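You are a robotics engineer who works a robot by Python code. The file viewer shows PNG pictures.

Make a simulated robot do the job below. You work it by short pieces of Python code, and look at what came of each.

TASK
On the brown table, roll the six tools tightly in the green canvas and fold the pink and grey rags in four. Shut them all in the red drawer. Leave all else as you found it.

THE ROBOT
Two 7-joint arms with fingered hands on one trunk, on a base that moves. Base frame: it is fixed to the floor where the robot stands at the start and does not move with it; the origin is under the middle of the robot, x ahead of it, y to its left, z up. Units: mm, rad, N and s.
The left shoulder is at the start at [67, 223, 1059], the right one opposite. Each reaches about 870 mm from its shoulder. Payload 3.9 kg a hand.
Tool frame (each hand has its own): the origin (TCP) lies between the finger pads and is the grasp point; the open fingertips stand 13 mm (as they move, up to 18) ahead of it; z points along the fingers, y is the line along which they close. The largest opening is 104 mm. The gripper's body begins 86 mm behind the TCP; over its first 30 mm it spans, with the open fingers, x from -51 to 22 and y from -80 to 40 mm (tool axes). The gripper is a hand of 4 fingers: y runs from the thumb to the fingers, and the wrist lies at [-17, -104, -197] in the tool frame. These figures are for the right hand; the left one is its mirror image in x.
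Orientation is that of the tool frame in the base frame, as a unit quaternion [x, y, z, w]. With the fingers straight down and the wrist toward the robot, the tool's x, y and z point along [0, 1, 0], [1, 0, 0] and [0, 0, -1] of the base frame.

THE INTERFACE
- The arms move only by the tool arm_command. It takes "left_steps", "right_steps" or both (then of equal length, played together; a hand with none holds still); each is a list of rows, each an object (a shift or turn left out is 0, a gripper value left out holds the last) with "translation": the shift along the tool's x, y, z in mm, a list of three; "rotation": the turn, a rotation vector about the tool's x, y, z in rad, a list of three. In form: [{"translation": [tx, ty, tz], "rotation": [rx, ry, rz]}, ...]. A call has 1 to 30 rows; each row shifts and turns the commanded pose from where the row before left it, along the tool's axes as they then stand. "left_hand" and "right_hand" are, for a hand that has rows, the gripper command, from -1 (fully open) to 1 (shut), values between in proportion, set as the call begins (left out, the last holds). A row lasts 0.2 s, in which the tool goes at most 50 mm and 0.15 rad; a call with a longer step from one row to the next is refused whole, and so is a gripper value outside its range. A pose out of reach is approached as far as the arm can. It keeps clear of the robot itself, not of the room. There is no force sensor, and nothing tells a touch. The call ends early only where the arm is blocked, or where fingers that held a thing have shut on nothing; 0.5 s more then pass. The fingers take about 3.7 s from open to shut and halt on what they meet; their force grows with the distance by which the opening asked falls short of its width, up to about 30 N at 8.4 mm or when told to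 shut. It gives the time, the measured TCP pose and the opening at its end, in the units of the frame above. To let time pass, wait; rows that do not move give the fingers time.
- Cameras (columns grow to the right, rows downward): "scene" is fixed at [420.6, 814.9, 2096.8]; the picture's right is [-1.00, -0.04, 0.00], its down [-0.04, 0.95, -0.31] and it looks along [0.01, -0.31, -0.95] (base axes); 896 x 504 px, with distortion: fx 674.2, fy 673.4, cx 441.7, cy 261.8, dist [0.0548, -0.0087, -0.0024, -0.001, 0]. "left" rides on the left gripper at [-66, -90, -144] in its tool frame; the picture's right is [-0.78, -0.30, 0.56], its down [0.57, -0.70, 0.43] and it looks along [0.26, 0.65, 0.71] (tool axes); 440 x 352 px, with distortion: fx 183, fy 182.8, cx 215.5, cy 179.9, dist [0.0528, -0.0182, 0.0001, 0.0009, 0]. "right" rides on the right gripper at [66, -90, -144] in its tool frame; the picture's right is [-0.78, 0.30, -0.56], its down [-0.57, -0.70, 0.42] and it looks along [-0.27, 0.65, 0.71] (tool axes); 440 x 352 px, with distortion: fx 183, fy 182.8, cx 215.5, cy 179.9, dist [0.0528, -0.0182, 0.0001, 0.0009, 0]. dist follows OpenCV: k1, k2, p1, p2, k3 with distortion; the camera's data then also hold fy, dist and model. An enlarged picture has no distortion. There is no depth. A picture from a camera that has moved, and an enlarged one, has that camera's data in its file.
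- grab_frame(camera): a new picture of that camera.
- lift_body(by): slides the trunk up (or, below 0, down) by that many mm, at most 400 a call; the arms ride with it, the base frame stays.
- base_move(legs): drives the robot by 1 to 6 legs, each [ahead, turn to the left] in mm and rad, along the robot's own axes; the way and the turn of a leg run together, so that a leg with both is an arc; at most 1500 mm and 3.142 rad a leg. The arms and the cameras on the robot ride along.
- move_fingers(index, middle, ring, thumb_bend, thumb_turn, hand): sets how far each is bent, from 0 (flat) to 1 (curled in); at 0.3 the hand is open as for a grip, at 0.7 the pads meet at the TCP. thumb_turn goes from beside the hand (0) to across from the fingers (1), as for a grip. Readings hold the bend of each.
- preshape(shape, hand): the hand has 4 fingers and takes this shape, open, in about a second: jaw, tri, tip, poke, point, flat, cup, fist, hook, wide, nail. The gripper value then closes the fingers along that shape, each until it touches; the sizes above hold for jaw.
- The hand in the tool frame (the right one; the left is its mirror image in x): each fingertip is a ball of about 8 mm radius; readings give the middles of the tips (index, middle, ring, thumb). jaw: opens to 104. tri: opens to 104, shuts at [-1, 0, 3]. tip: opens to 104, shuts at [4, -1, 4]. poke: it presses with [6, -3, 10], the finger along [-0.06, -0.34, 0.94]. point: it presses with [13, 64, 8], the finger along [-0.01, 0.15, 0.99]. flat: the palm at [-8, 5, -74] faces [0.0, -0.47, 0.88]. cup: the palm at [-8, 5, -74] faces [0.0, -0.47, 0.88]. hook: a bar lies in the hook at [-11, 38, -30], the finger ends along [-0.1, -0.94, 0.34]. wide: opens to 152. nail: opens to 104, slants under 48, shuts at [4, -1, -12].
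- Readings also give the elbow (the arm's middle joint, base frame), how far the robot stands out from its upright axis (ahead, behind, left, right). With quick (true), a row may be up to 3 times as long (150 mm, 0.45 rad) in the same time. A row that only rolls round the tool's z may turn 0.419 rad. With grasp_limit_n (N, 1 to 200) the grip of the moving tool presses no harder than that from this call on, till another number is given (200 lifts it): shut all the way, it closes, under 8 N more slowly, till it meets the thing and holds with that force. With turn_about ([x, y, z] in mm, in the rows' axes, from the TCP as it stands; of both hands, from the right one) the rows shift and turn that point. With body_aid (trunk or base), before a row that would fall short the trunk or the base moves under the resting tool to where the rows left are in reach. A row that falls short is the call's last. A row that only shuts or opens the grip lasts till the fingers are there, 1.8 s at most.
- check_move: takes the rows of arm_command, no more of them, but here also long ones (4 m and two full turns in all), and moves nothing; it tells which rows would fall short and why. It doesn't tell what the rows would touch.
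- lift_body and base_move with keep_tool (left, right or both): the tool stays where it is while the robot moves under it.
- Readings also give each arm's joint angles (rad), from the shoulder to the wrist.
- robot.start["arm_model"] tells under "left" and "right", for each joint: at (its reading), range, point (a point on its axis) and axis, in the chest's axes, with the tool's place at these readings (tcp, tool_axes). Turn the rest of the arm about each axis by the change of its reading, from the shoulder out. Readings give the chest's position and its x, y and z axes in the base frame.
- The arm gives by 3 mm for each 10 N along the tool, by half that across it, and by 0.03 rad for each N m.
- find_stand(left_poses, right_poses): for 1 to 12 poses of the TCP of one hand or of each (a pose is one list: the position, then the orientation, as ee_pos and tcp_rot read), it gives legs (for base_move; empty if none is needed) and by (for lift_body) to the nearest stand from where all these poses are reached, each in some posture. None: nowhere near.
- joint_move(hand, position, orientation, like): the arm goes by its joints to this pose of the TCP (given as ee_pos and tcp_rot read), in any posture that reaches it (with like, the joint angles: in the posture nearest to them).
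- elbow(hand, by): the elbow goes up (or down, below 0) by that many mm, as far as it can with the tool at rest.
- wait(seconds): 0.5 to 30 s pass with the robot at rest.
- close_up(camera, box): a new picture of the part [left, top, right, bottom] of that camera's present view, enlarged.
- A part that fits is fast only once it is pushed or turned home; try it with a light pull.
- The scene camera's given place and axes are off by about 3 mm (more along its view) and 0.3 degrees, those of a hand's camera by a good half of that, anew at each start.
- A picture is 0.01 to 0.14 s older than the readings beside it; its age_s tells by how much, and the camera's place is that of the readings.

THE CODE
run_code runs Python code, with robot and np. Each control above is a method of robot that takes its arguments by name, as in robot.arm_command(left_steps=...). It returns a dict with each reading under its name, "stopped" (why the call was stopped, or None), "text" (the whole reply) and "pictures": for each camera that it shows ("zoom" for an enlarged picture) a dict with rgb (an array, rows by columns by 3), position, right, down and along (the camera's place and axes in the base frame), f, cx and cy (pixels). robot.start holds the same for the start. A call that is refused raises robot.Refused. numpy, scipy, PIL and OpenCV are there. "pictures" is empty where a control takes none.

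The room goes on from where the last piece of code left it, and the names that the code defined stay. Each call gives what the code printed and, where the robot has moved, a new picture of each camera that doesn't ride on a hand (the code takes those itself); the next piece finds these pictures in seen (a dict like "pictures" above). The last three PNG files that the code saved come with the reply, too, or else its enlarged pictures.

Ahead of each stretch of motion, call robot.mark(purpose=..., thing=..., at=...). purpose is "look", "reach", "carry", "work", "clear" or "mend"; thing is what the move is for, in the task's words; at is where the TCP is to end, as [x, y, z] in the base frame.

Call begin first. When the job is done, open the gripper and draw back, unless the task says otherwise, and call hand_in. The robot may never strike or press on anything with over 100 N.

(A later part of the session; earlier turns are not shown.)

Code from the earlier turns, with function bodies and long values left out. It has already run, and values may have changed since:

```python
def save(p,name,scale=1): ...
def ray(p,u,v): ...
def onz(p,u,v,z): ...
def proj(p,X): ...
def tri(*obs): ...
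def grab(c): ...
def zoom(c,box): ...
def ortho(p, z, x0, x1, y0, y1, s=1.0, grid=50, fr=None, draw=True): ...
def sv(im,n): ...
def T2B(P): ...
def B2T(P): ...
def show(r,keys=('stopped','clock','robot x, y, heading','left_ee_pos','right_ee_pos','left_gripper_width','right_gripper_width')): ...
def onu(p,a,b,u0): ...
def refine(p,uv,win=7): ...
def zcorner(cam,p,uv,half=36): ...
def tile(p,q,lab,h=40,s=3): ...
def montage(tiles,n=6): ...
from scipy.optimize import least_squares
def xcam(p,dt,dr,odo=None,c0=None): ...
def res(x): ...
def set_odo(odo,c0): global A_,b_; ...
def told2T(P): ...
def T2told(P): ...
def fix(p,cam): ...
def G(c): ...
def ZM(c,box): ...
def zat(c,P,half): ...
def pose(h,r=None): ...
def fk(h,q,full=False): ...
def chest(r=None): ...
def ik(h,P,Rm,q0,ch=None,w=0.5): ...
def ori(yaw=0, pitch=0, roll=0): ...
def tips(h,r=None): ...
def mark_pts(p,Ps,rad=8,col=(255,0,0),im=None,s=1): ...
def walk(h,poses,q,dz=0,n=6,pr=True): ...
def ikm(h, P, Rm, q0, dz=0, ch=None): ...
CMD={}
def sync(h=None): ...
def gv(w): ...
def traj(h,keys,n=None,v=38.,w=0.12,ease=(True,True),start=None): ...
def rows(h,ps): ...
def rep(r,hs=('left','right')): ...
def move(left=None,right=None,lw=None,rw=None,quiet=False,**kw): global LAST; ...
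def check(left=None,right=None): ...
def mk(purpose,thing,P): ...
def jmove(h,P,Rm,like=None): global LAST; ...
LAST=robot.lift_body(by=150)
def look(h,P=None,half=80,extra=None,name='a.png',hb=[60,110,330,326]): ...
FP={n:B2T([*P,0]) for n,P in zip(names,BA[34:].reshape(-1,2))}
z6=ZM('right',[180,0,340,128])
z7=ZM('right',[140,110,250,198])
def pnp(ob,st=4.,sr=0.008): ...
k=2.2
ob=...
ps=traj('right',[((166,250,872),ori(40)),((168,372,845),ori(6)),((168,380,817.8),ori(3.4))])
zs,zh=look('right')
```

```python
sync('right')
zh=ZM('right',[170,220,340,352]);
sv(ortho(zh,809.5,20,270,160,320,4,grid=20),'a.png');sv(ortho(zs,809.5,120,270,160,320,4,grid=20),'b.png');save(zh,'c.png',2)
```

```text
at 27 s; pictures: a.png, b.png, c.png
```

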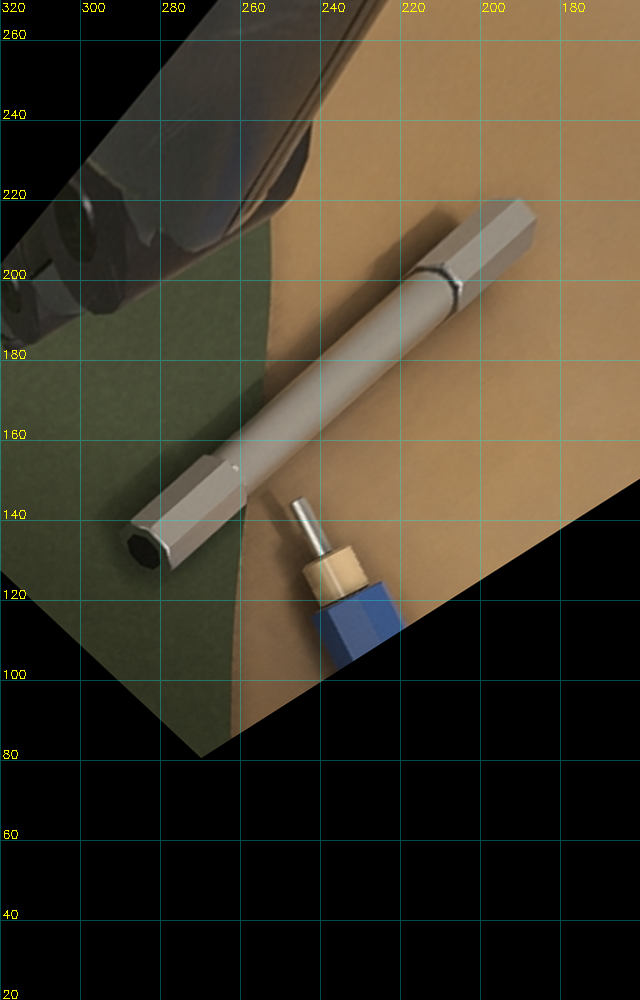

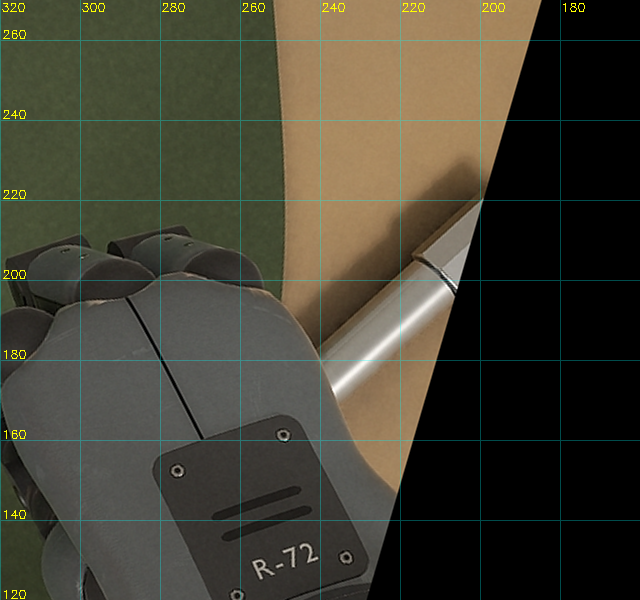

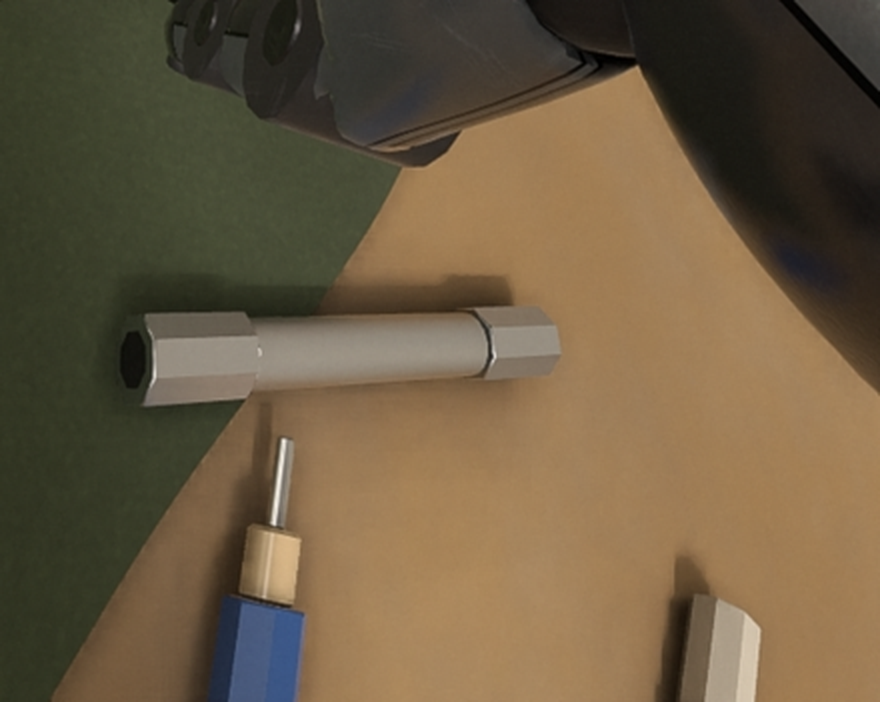

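```python
Rg=ori(40.3,-8,3); Pg=np.array([174,237.5,0])-2*ori(40.3)[:,0]
mk('mend','silver tool',Pg+[0,0,811])
r=move(right=traj('right',[(Pg+[0,0,838],Rg),(Pg+[0,0,818],Rg)]),rw=27)
zs,zh=look('right')
```

```text
t 29.1 stopped None
  right [175.  235.7 817.8] err [-0.3 -0.2 -0.2] [ 0.2 -0.3 -0.1] w 28.1 q [ 0.34  1.07 -0.86  2.02  0.78 -0.59  0.28] 
    tips [[185.8, 256.3, 817.8], [198.3, 241.2, 816.6], [212.5, 226.3, 819.1], [158.8, 220.5, 811.5]]
at 29 s; pictures: scene, a.png
```

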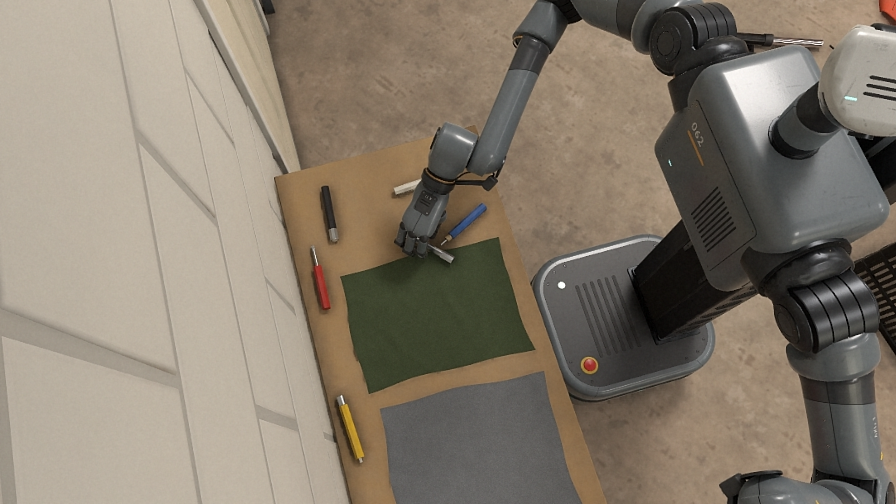

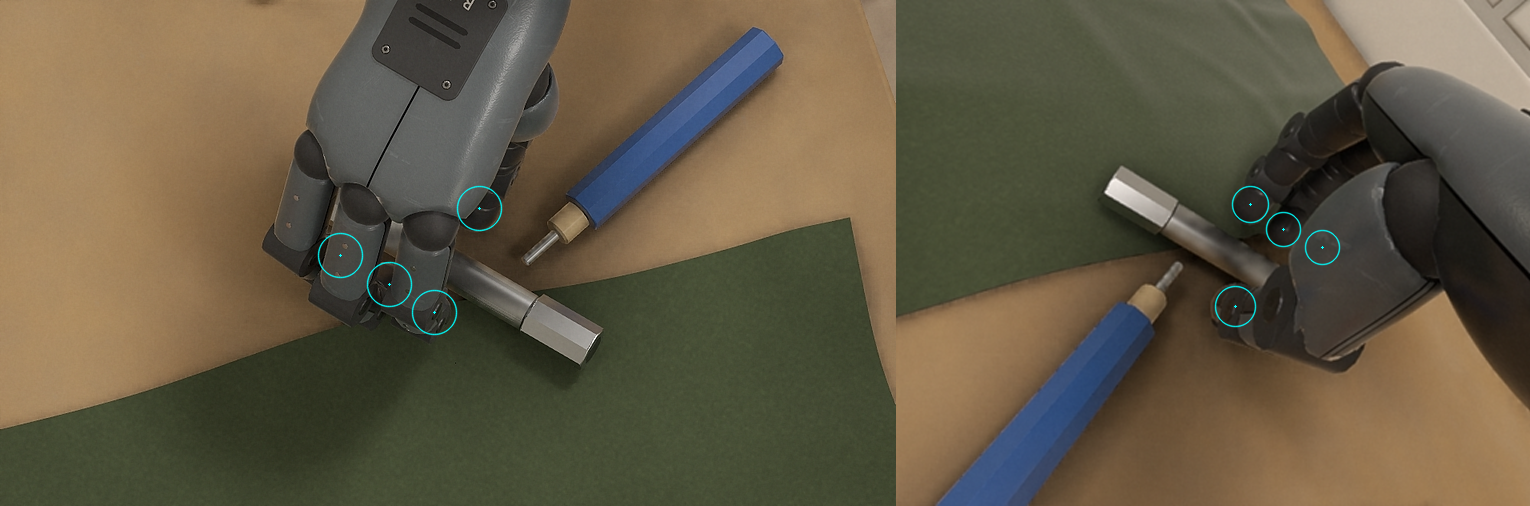

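```python
print(LAST['right_fingertips'])
r=move(right=traj('right',[(Pg+[0,0,811],Rg)],n=2));print(LAST['right_fingertips'])
```

```text
[[8.6, 21.2, 3.6], [-11.1, 20.9, 3.7], [-31.4, 22.5, 0.4], [-1.3, -22.9, 2.9]]
t 30.0 stopped None
  right [175.3 235.5 815.7] err [-0.  -0.4  4.7] [ 0.1 -0.2 -0.1] w 27.4 q [ 0.34  1.06 -0.86  2.01  0.78 -0.59  0.28] 
    tips [[186.0, 256.1, 815.6], [198.6, 241.0, 814.5], [212.7, 226.2, 816.9], [158.0, 221.3, 809.5]]
[[8.6, 21.2, 3.6], [-11.1, 20.9, 3.7], [-31.4, 22.5, 0.4], [0.1, -23.1, 2.9]]
at 30 s; pictures: scene
```

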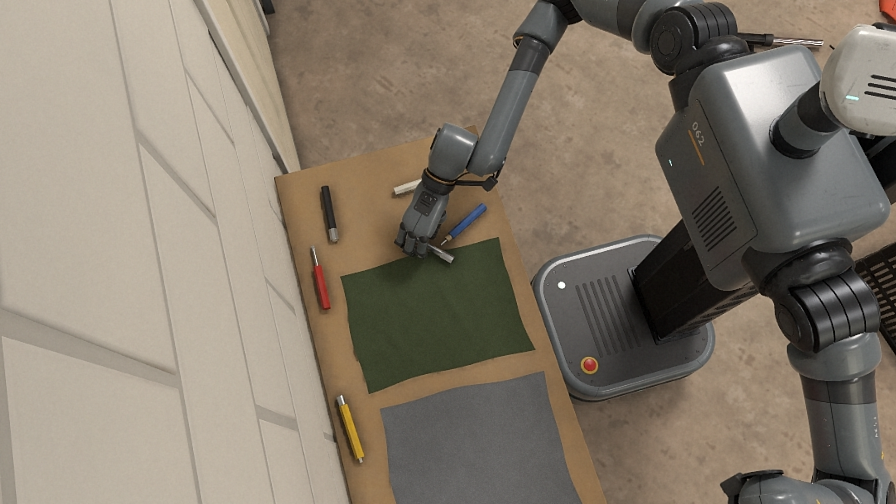

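```python
Rg=ori(40.3,-1.5,3)
r=move(right=traj('right',[(Pg+[0,0,812.6],Rg)],n=2))
r=move(right=[CMD['right']],rw=0,grasp_limit_n=18);print(LAST['right_fingertips'],LAST['right_bend'])
zs,zh=look('right')
z=zat('right',pose('right')[0]+[-15,15,-5],50);sv(mark_pts(z,tips('right'),s=2.5,col=(0,255,255)),'b.png')
```

```text
t 30.9 stopped None
  right [175.6 235.9 813.2] err [ 0.3 -0.1  0.6] [-0.   0.   0.1] w 25.4 q [ 0.43  1.05 -0.9   1.99  0.85 -0.73  0.28] 
    tips [[186.1, 256.3, 810.6], [198.7, 241.2, 809.5], [213.1, 226.6, 811.7], [160.0, 221.9, 809.6]]
t 32.4 stopped None
  right [175.6 235.6 813.4] err [ 0.3 -0.3  0.8] [ 0.2 -0.1  0.1] w 3.6 q [ 0.43  1.05 -0.9   1.99  0.85 -0.73  0.28] 
    tips [[178.5, 249.2, 807.9], [190.1, 234.0, 809.0], [201.9, 219.6, 811.8], [165.1, 227.1, 808.9]]
[[8.2, 10.8, 6.3], [-10.9, 9.8, 4.1], [-29.3, 9.6, 0.3], [0.1, -13.7, 4.1]] [0.67, 0.68, 0.7, 0.69, 1.0]
at 32 s; pictures: scene, a.png, b.png
```

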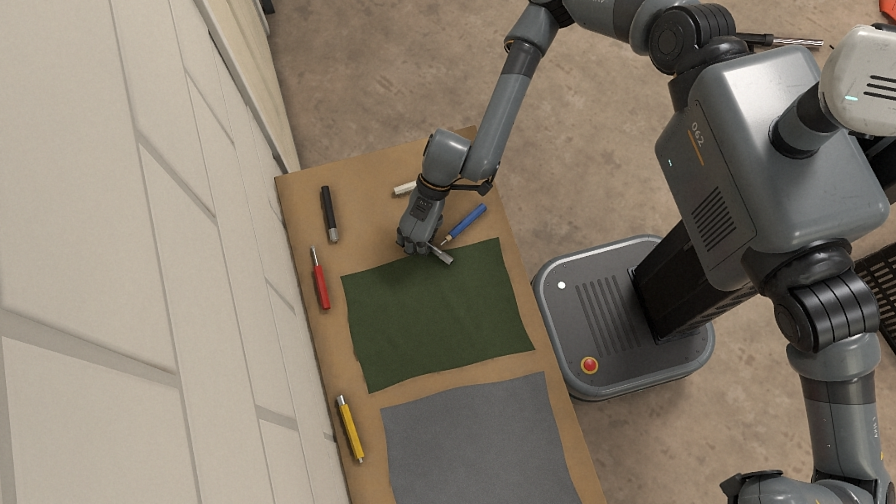

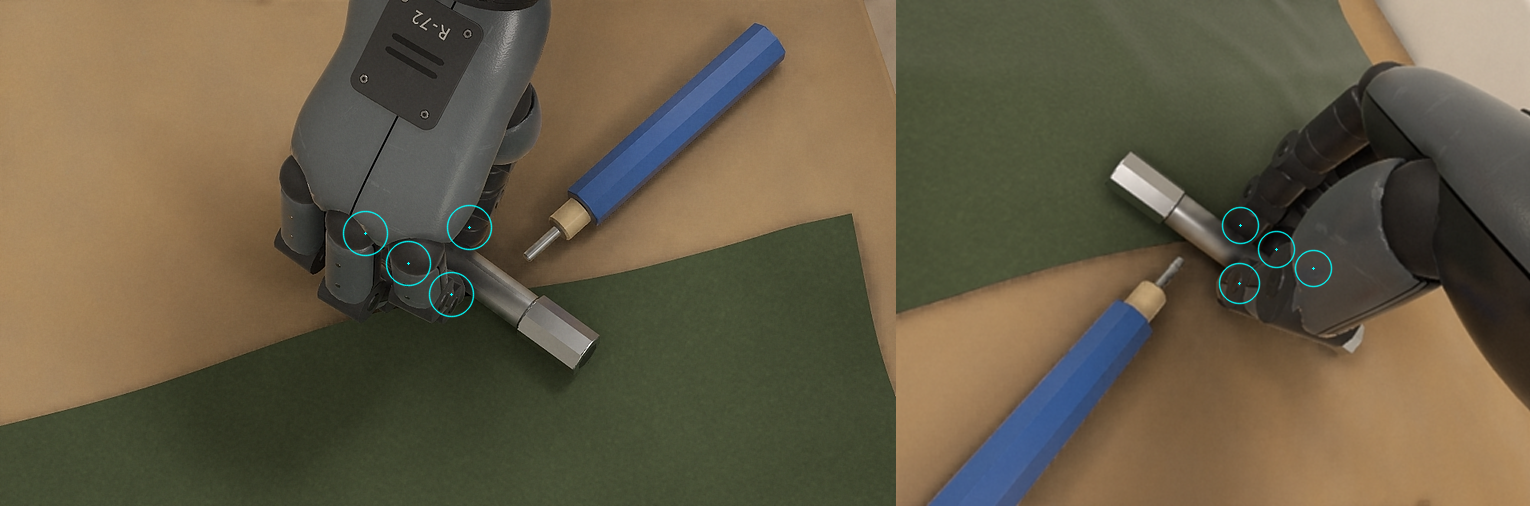

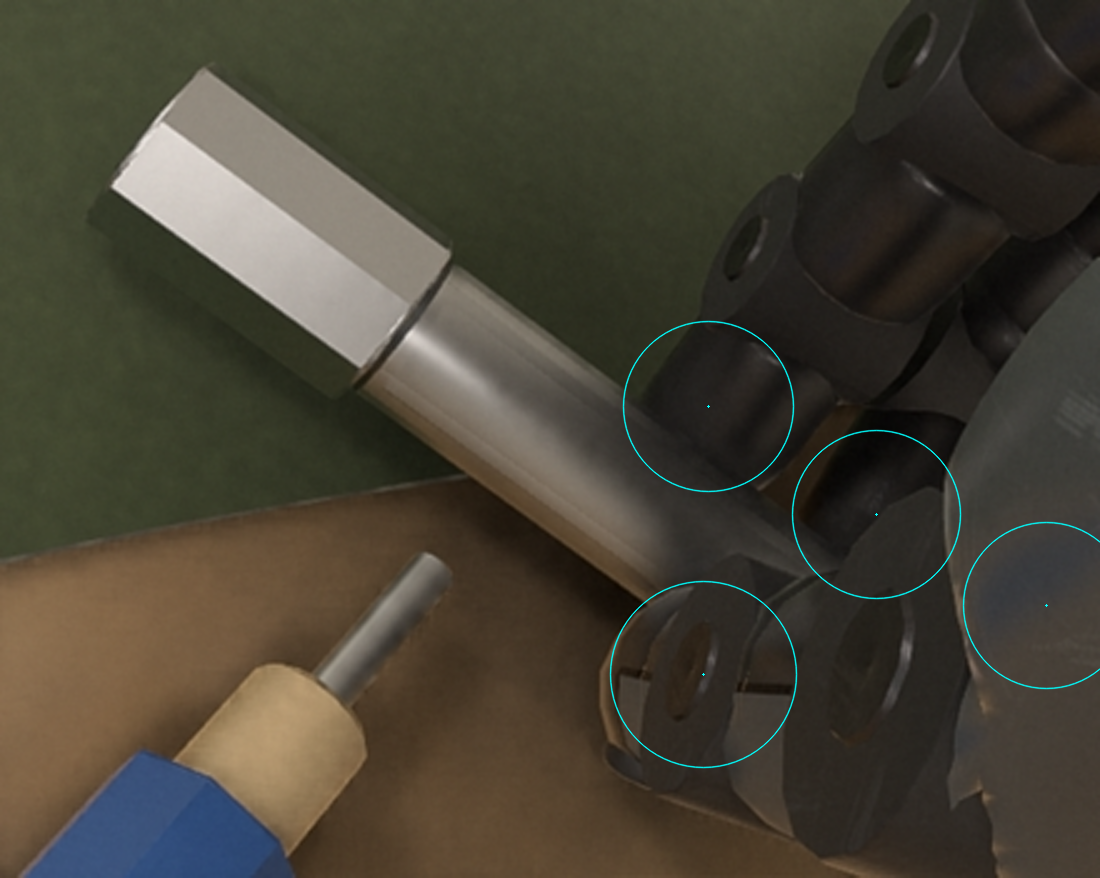

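```python
mk('carry','silver tool',[168,377,816])
ps=traj('right',[(Pg+[0,0,830],Rg),((171,300,838),ori(20,-1.5,3)),((168.5,377,828),ori(-2,-1.5,3))],v=30,w=.1)
r=move(right=ps);print(LAST['right_fingertips'])
zs,zh=look('right');sv(ortho(zs,pose('right')[0][2]-4,120,220,290,460,5,grid=20),'b.png')
```

```text
t 34.9 stopped None
  right [168.5 376.6 828.4] err [ 0.  -0.4  0.4] [-0.  -0.  -0.2] w 3.3 q [ 0.43  0.45 -1.01  1.89 -0.01 -1.4   1.23] 
    tips [[180.1, 383.9, 824.7], [178.1, 365.6, 824.0], [177.1, 347.0, 826.8], [155.0, 377.4, 823.9]]
[[7.5, 11.2, 4.4], [-10.9, 9.8, 4.1], [-29.3, 9.6, 0.3], [0.1, -13.7, 4.1]]
at 35 s; pictures: scene, a.png, b.png
```

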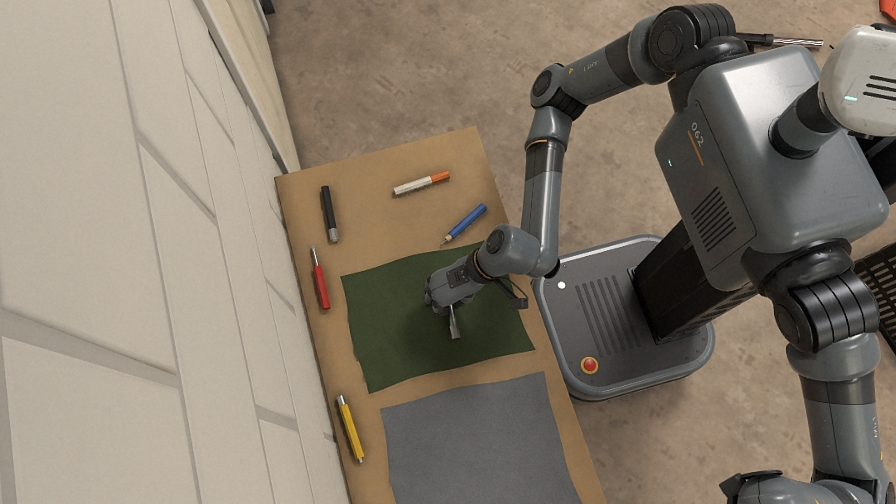

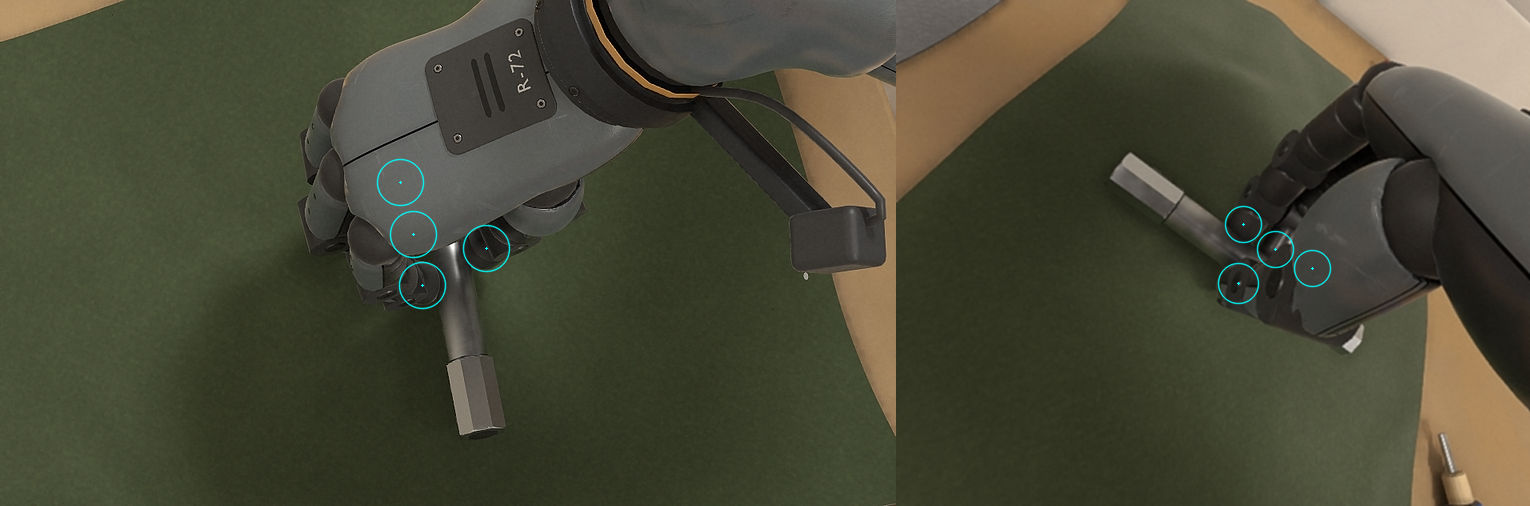

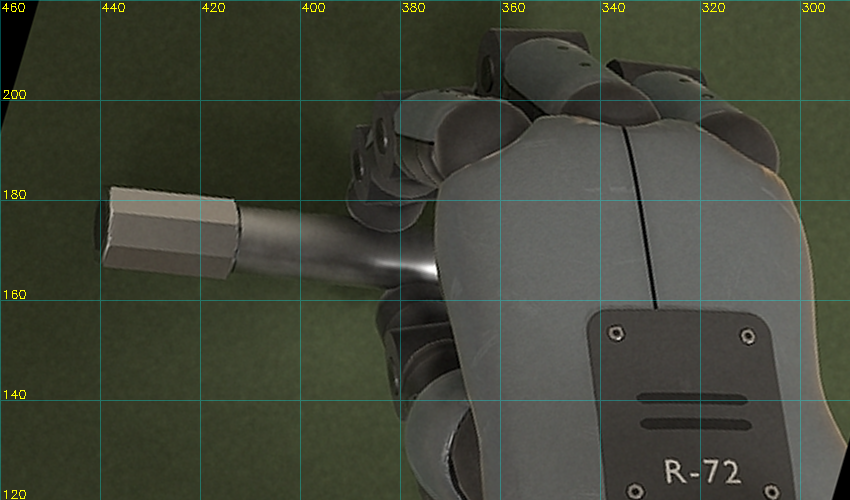

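```python
Rp=ori(3,-1.5,2)
r=move(right=traj('right',[((168.5,376,815),Rp)],n=3))
mk('clear','silver tool',[168.5,376,840])
r=move(right=[CMD['right']],rw=22)
mk('reach','black tool',[347.5,116,813])
Rb=ori(-3.5,-4,3)
r=move(right=traj('right',[((168.5,374,842),Rp),((260,240,868),ori(0,-3,3)),((346.5,117,845),Rb),((347.3,116,830),Rb)]),rw=30)
ex=np.array([[343.7,53,808],[351.2,174,808]])
zs,zh=look('right',extra=ex)
z=zat('scene',[185,376,810],75);sv(ortho(z,811,130,240,295,455,5,grid=20),'b.png')
```

```text
t 35.9 stopped None
  right [168.3 375.7 815.4] err [-0.2 -0.3  0.4] [ 0.2 -0.3  0. ] w 3.6 q [ 0.42  0.48 -1.03  1.88  0.   -1.31  1.17] 
    tips [[179.2, 384.0, 811.7], [178.8, 365.5, 811.2], [179.5, 347.0, 814.3], [154.8, 375.3, 810.9]]
t 36.9 stopped None
  right [168.4 375.9 815.3] err [-0.1 -0.1  0.3] [ 0.2 -0.3  0. ] w 24.8 q [ 0.42  0.48 -1.03  1.88  0.   -1.31  1.17] 
    tips [[187.0, 386.4, 813.4], [188.7, 366.9, 812.3], [189.3, 345.9, 814.4], [148.7, 374.5, 811.5]]
t 39.7 stopped None
  right [347.6 115.2 829.7] err [ 0.3 -0.8 -0.3] [-0.2 -0.1  0.2] w 30.4 q [ 0.56  0.74 -0.68  1.42  0.5  -0.88  0.75] 
    tips [[370.4, 122.9, 827.7], [369.7, 103.7, 827.4], [368.6, 83.0, 829.2], [324.0, 116.7, 825.2]]
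at 40 s; pictures: scene, a.png, b.png
```

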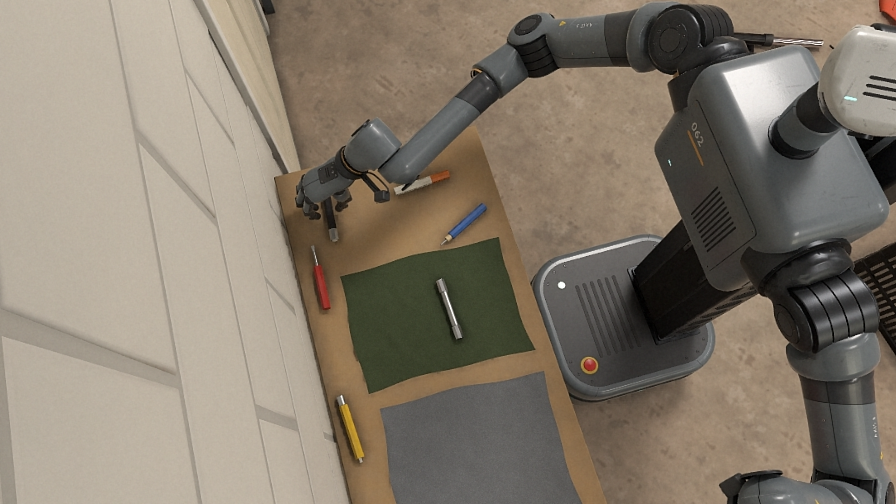

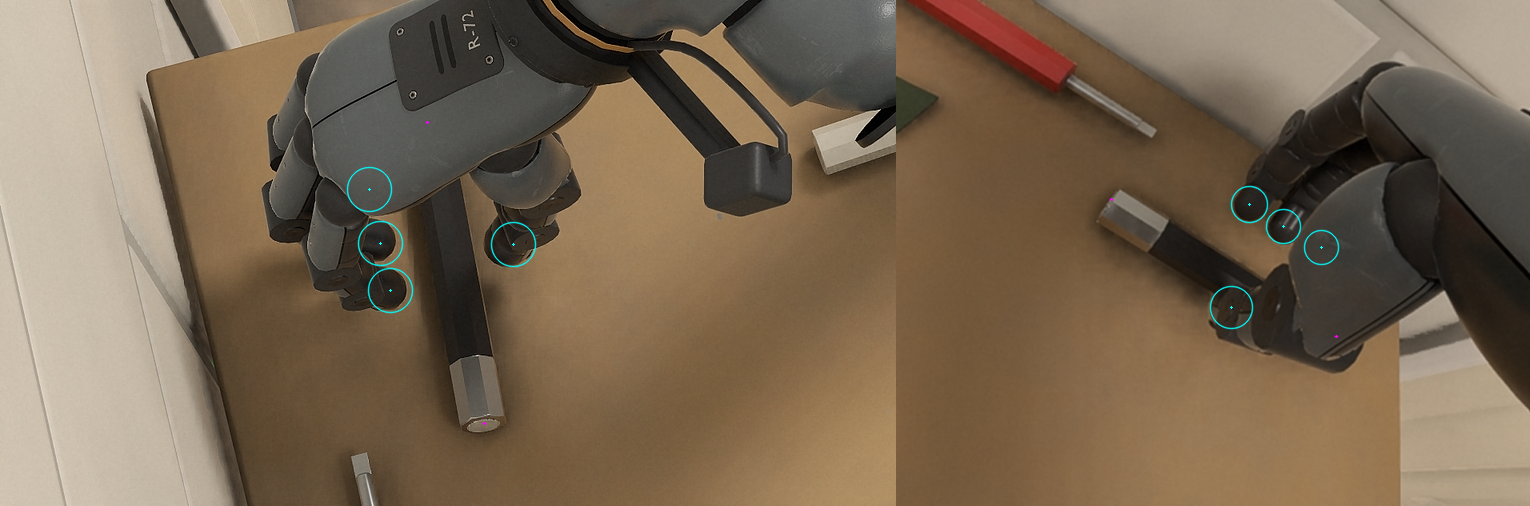

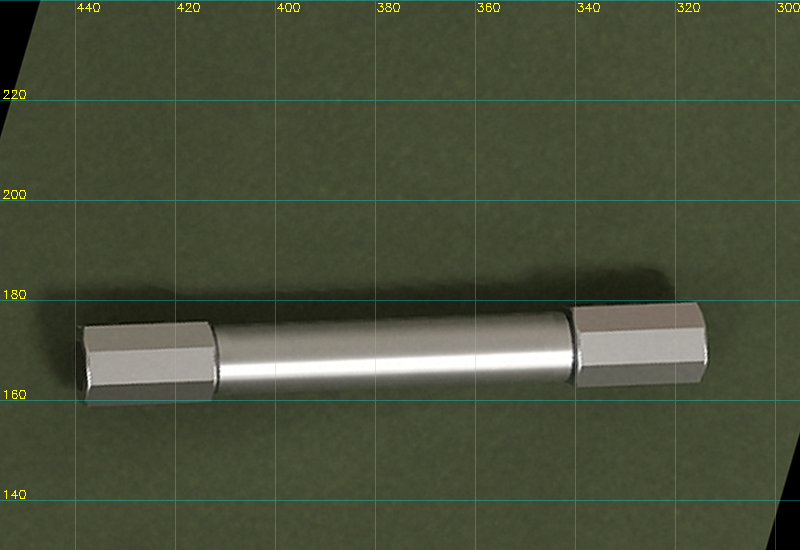

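```python
Rb=ori(-3.5,0,3)
r=move(right=traj('right',[((346.5,117,811.5),Rb)],n=3))
r=move(right=[CMD['right']],rw=0,grasp_limit_n=18);print(LAST['right_fingertips'],LAST['right_bend'])
zs,zh=look('right',extra=ex)
```

```text
t 40.5 stopped None
  right [346.9 116.5 811.7] err [ 0.4 -0.5  0.2] [ 0.2 -0.5  0.2] w 30.4 q [ 0.6   0.72 -0.72  1.35  0.57 -0.89  0.72] 
    tips [[369.5, 124.2, 808.4], [368.8, 105.1, 807.9], [367.8, 84.4, 809.5], [323.1, 118.0, 808.7]]
t 42.1 stopped None
  right [346.7 116.5 812.1] err [ 0.2 -0.5  0.6] [ 0.2 -0.5  0.2] w 11.2 q [ 0.6   0.72 -0.72  1.35  0.57 -0.89  0.72] 
    tips [[361.9, 123.8, 808.2], [360.0, 105.7, 807.8], [356.9, 84.3, 809.9], [333.8, 116.5, 809.7]]
[[7.9, 14.8, 4.5], [-10.2, 13.9, 3.8], [-31.6, 12.0, 0.5], [-0.9, -12.9, 2.2]] [0.65, 0.65, 0.67, 0.66, 1.0]
at 42 s; pictures: scene, a.png
```

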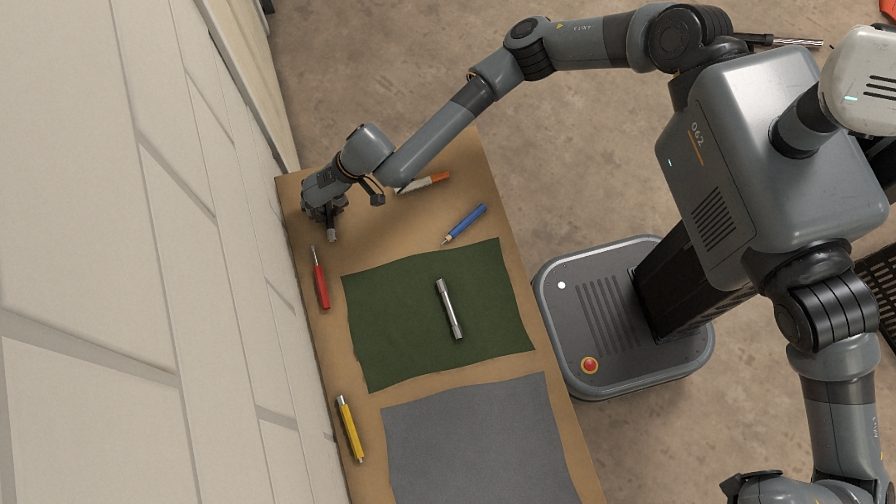

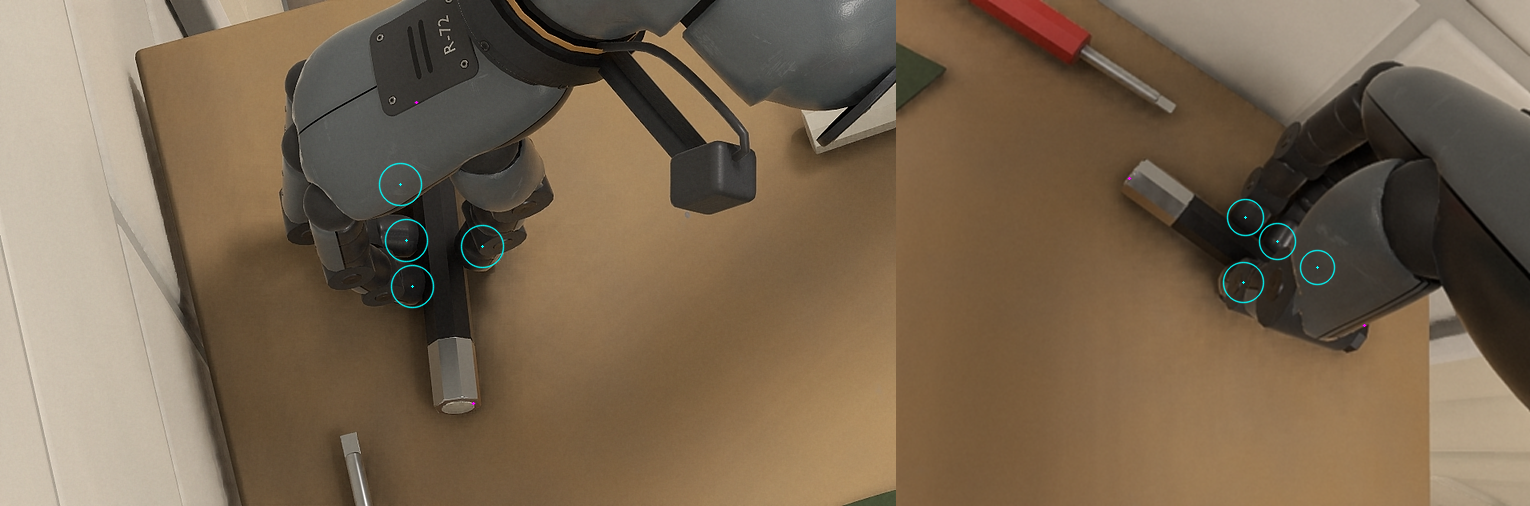

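```python
mk('carry','black tool',[204,380,814])
Rp=ori(5.5,0,3)
ps=traj('right',[((345,120,832),Rb),((275,260,850),ori(2,0,3)),((206,374,838),Rp),((204,379.5,826),Rp)],v=34,w=.1)
r=move(right=ps);print(LAST['right_fingertips'])
zs,zh=look('right');sv(ortho(zs,pose('right')[0][2]-4,140,250,290,460,5,grid=20),'b.png')
```

```text
t 44.9 stopped None
  right [203.9 379.3 825.9] err [-0.1 -0.2 -0.1] [ 0.1 -0.1 -0.1] w 10.6 q [ 0.52  0.46 -0.99  1.79  0.15 -1.27  1.1 ] 
    tips [[217.9, 388.8, 821.9], [217.7, 370.1, 821.5], [218.9, 350.6, 824.6], [191.1, 377.3, 823.6]]
[[7.9, 14.8, 4.5], [-10.7, 12.9, 3.9], [-30.0, 12.2, -0.3], [-0.9, -12.9, 2.2]]
at 45 s; pictures: scene, a.png, b.png
```

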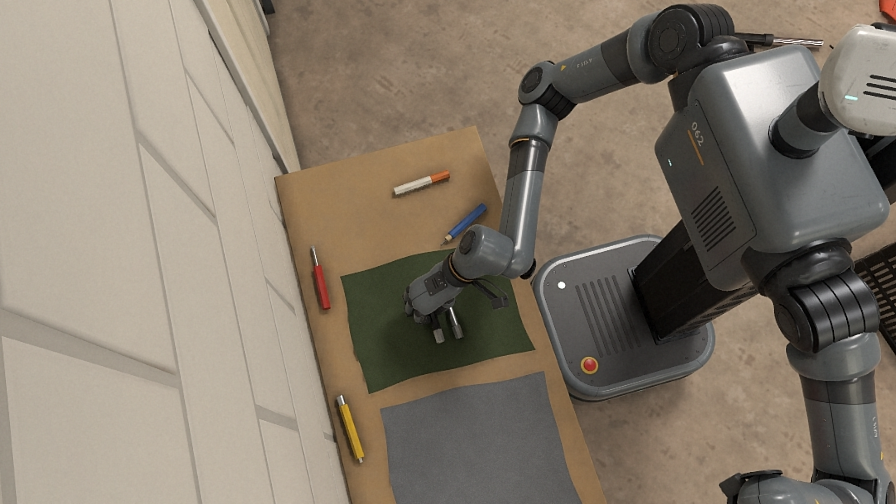

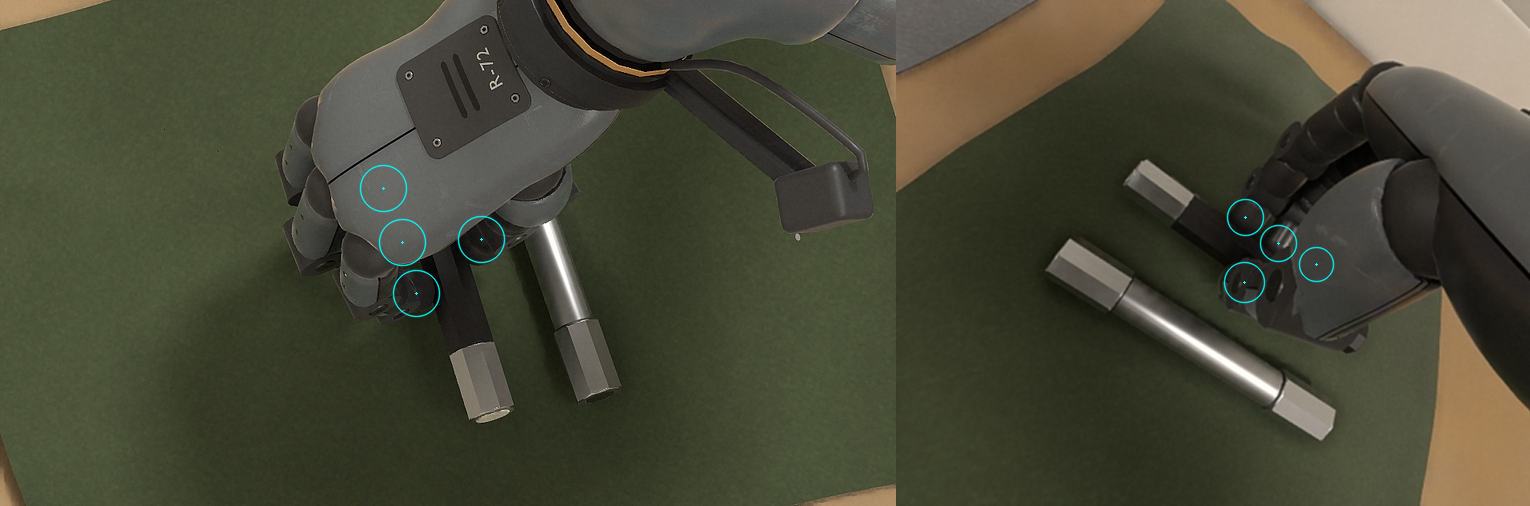

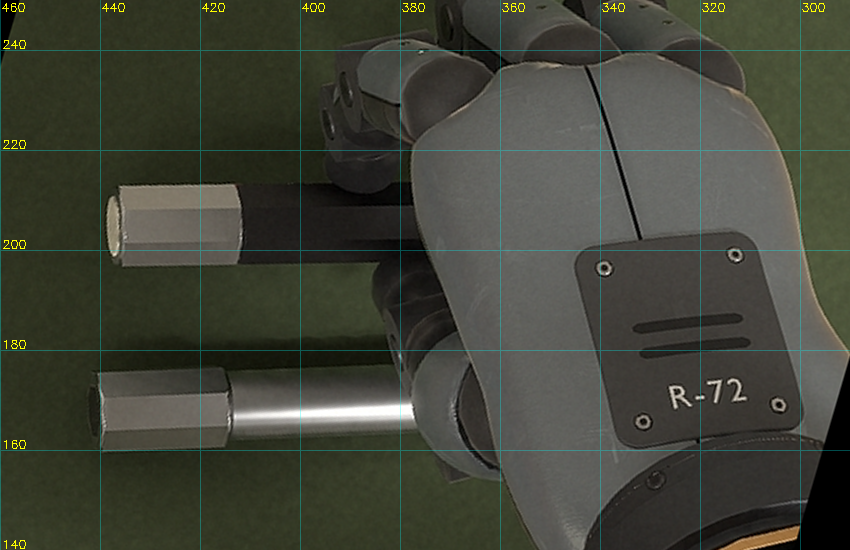

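```python
Rp=ori(6.2,0,3)
r=move(right=traj('right',[((203.8,380,814.2),Rp)],n=2))
mk('clear','black tool',[204,380,840])
r=move(right=[CMD['right']],rw=17)
mk('reach','white marker',[146,101.5,812])
Rw=ori(97,0,3)
r=move(right=traj('right',[((204.5,379,840),Rp),((180,250,870),ori(48,0,3)),((146.5,106,848),ori(94,0,3)),((145.5,101.5,830),Rw)]),rw=28)
ex=np.array([[208,105.7,808.5],[87.5,97.2,808.5]])
zs,zh=look('right',extra=ex)
z=zat('scene',[185,376,810],75);sv(ortho(z,810,130,240,295,455,5,grid=20),'b.png')
```

```text
t 45.6 stopped None
  right [204.2 379.7 815. ] err [ 0.4 -0.3  0.8] [ 0.1 -0.1  0.2] w 10.6 q [ 0.51  0.46 -1.    1.76  0.14 -1.23  1.09] 
    tips [[218.1, 388.7, 811.7], [218.2, 370.7, 810.6], [219.6, 351.3, 813.7], [191.4, 377.5, 812.7]]
t 46.7 stopped None
  right [204.  379.2 814.3] err [ 0.2 -0.8  0.1] [ 0.1 -0.1  0.2] w 17.8 q [ 0.51  0.46 -1.    1.76  0.14 -1.23  1.09] 
    tips [[220.0, 389.3, 810.5], [221.2, 370.8, 809.7], [222.6, 350.6, 812.1], [187.5, 377.6, 813.2]]
t 50.4 stopped None
  right [145.2 100.9 829.5] err [-0.3 -0.6 -0.5] [ 0.2 -0.1  0.1] w 26.1 q [ 0.52  1.12 -0.66  1.63  1.85 -1.33 -1.34] 
    tips [[133.0, 120.4, 826.0], [153.2, 124.0, 825.3], [173.2, 126.5, 828.7], [148.0, 78.6, 826.2]]
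at 50 s; pictures: scene, a.png, b.png
```

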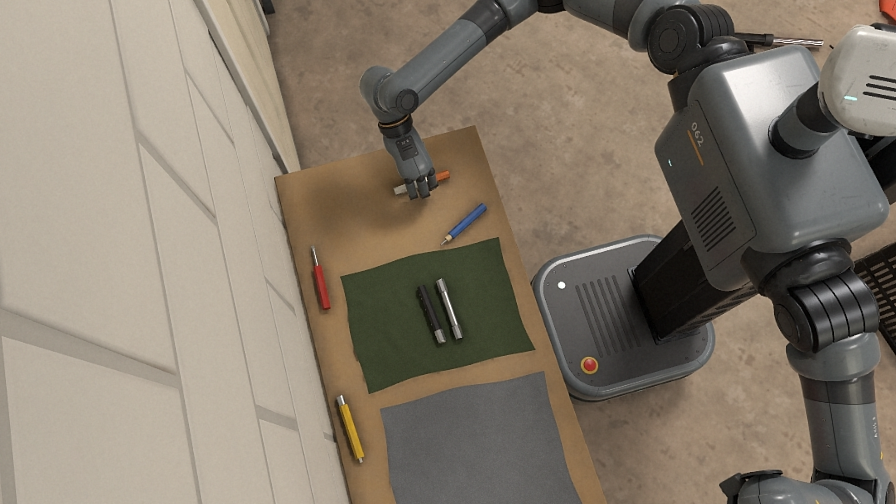

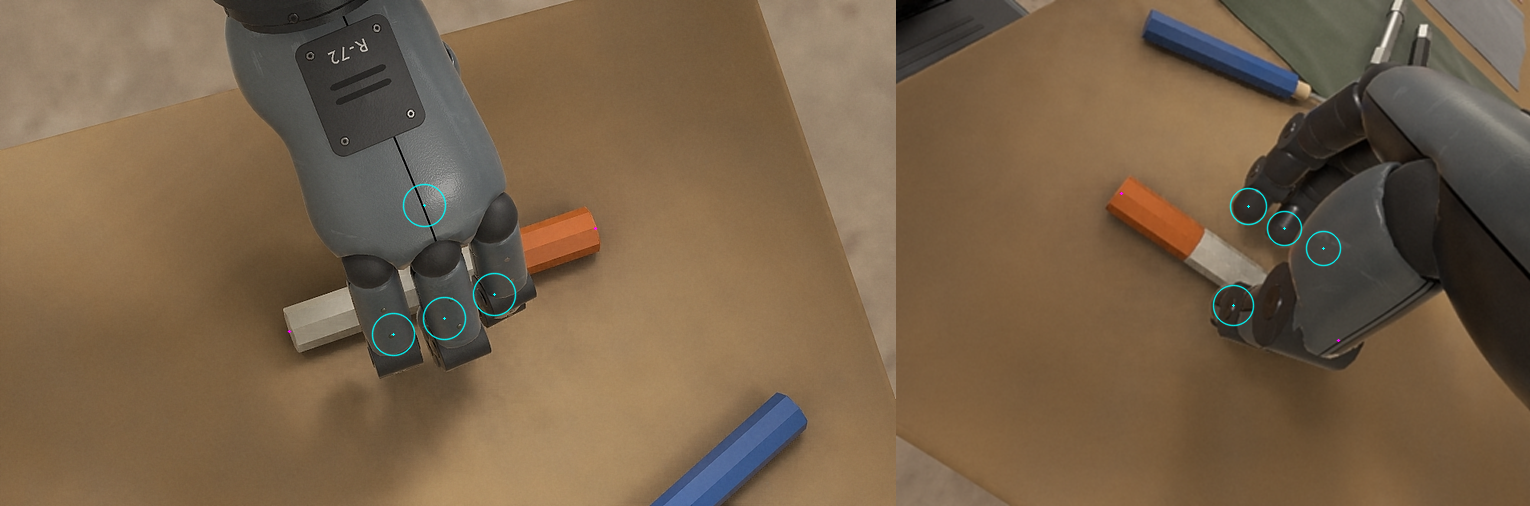

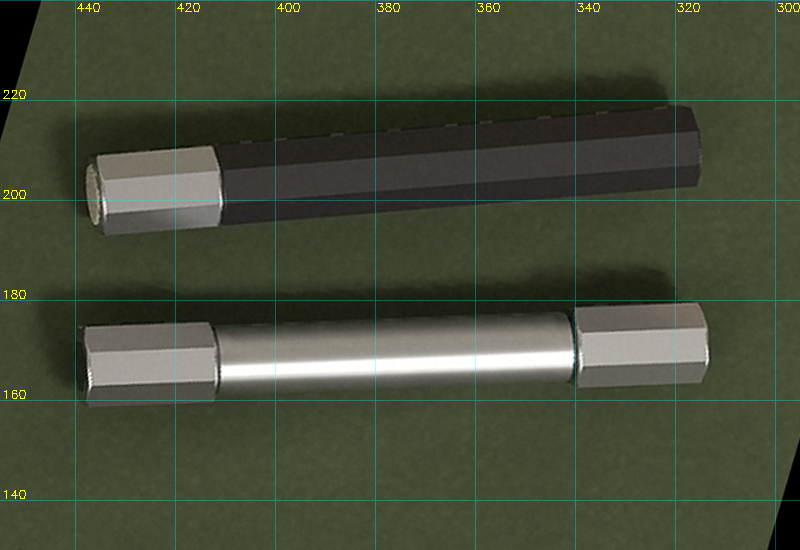

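```python
r=move(right=traj('right',[((145.5,100.8,811.5),Rw)],n=3))
r=move(right=[CMD['right']],rw=0,grasp_limit_n=18);print(LAST['right_fingertips'],LAST['right_bend'])
zs,zh=look('right',extra=ex,name='c.png')
if LAST['right_gripper_width']>8:
    mk('carry','white marker',[187.5,378,829])
    Rp=ori(7,0,3)
    ps=traj('right',[((146,103,832),Rw),((165,240,848),ori(52,0,3)),((186,370,843),ori(9,0,3)),((187,378,835),Rp)],v=34,w=.11)
    r=move(right=ps);print(LAST['right_fingertips'])
    zs,zh=look('right');sv(ortho(zs,pose('right')[0][2]-4,140,250,290,460,5,grid=20),'b.png')
```

```text
t 51.4 stopped None
  right [145.5 100.9 811.8] err [-0.   0.1  0.3] [ 0.2 -0.2 -0. ] w 26.4 q [ 0.51  1.09 -0.68  1.59  1.83 -1.31 -1.37] 
    tips [[133.3, 120.4, 808.2], [153.5, 124.0, 807.6], [173.5, 126.4, 811.1], [148.2, 78.6, 808.5]]
t 52.9 stopped None
  right [145.5 100.7 811.6] err [-0.  -0.1  0.1] [ 0.2 -0.2 -0. ] w 9.2 q [ 0.51  1.09 -0.68  1.59  1.83 -1.31 -1.37] 
    tips [[136.2, 112.6, 807.8], [154.6, 114.4, 808.0], [174.0, 115.4, 809.6], [147.3, 87.0, 809.0]]
[[7.6, 12.9, 4.2], [-10.9, 12.5, 3.1], [-30.2, 11.1, 0.6], [-0.3, -13.9, 2.5]] [0.66, 0.67, 0.67, 0.66, 1.0]
t 56.8 stopped None
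  right [186.4 378.4 834.9] err [-0.6  0.4 -0.1] [0.2 0.  0. ] w 8.9 q [ 0.48  0.48 -0.98  1.87  0.15 -1.3   1.07] 
    tips [[197.2, 388.3, 830.5], [200.1, 369.3, 831.2], [201.0, 350.1, 833.3], [172.6, 376.5, 832.4]]
[[8.2, 11.9, 4.9], [-10.9, 12.5, 3.1], [-29.9, 11.0, -0.1], [-0.3, -13.9, 2.5]]
at 57 s; pictures: scene, c.png, a.png, b.png
```

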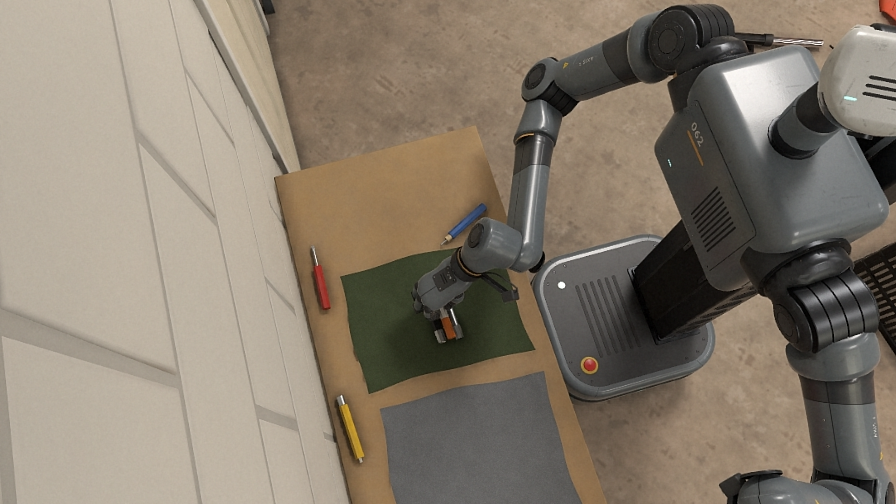

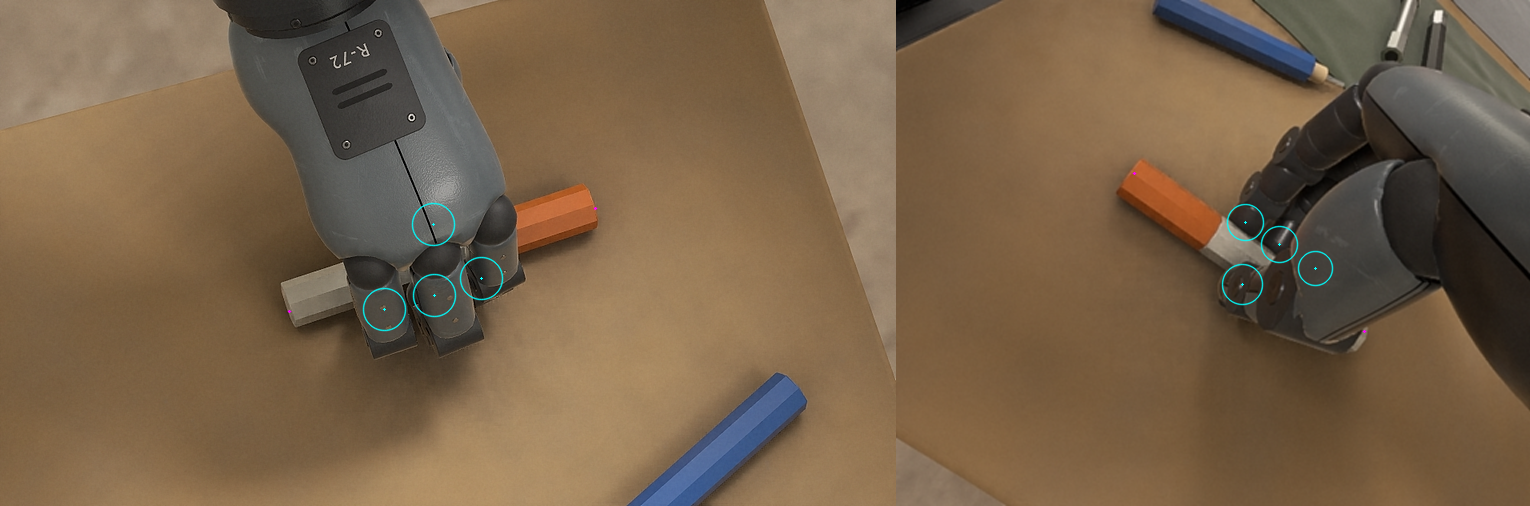

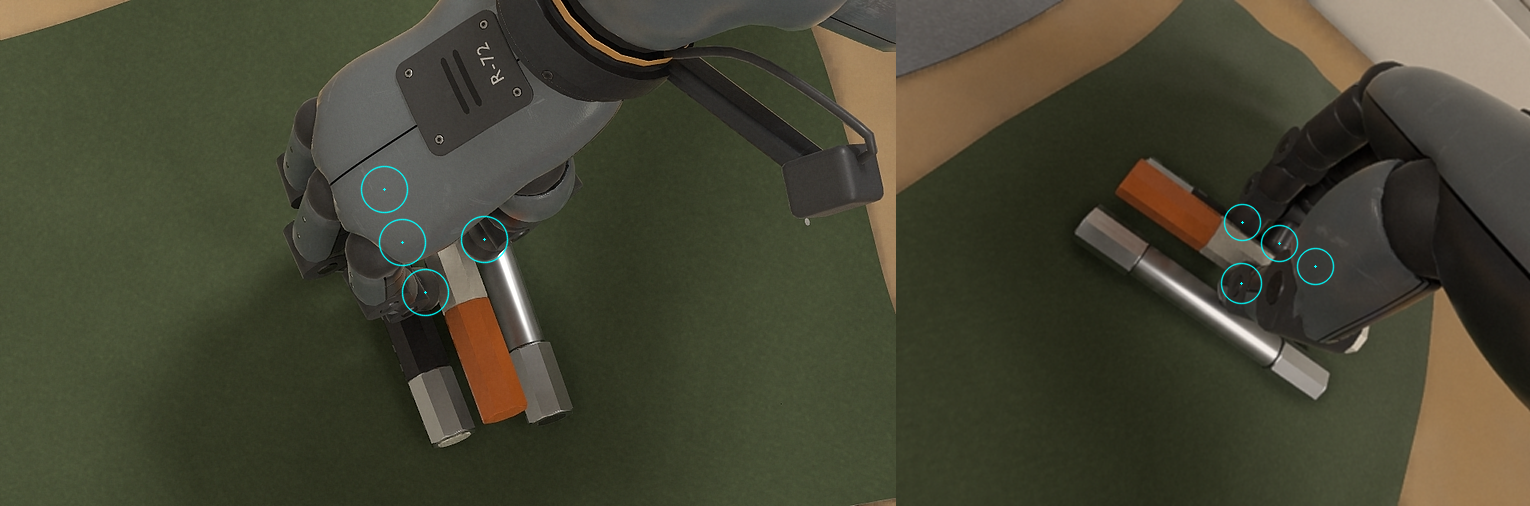

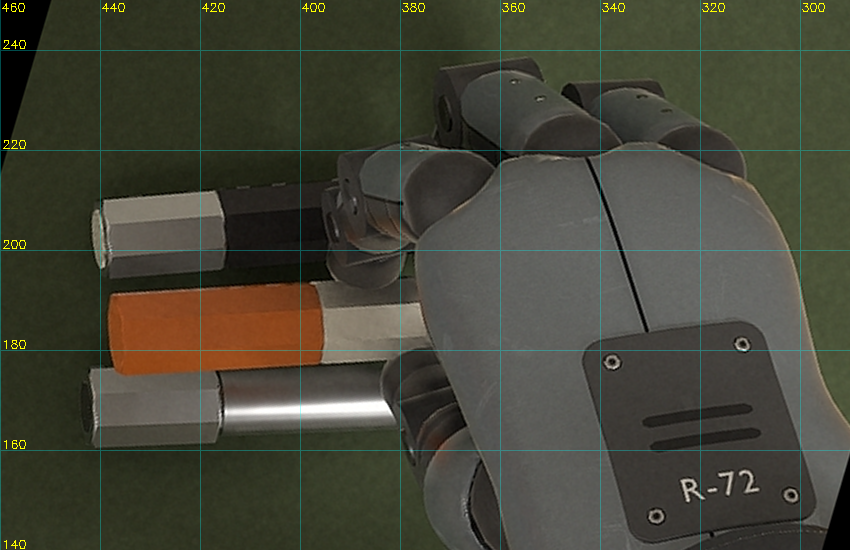

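```python
z=zat('scene',[95,220,808],75);sv(ortho(z,808,10,170,160,280,5,grid=20),'c.png')
r=move(right=traj('right',[((188.2,378,828.7),Rp)],n=2))
mk('clear','white marker',[188,378,850])
r=move(right=[CMD['right']],rw=20)
zs,zh=look('right')
```

```text
t 57.7 stopped None
  right [187.6 377.9 830.1] err [-0.6 -0.1  1.4] [ 0.4 -0.2  0.1] w 8.9 q [ 0.48  0.48 -0.98  1.86  0.14 -1.28  1.07] 
    tips [[199.8, 387.8, 826.8], [201.3, 368.8, 826.4], [202.2, 349.6, 828.5], [173.8, 376.0, 827.5]]
t 58.8 stopped None
  right [187.4 377.4 829.6] err [-0.8 -0.6  0.9] [ 0.4 -0.2  0.1] w 22.4 q [ 0.48  0.48 -0.98  1.86  0.14 -1.28  1.07] 
    tips [[204.0, 387.3, 826.2], [205.2, 369.3, 826.5], [206.7, 349.1, 826.6], [168.1, 374.8, 827.8]]
at 59 s; pictures: scene, c.png, a.png
```

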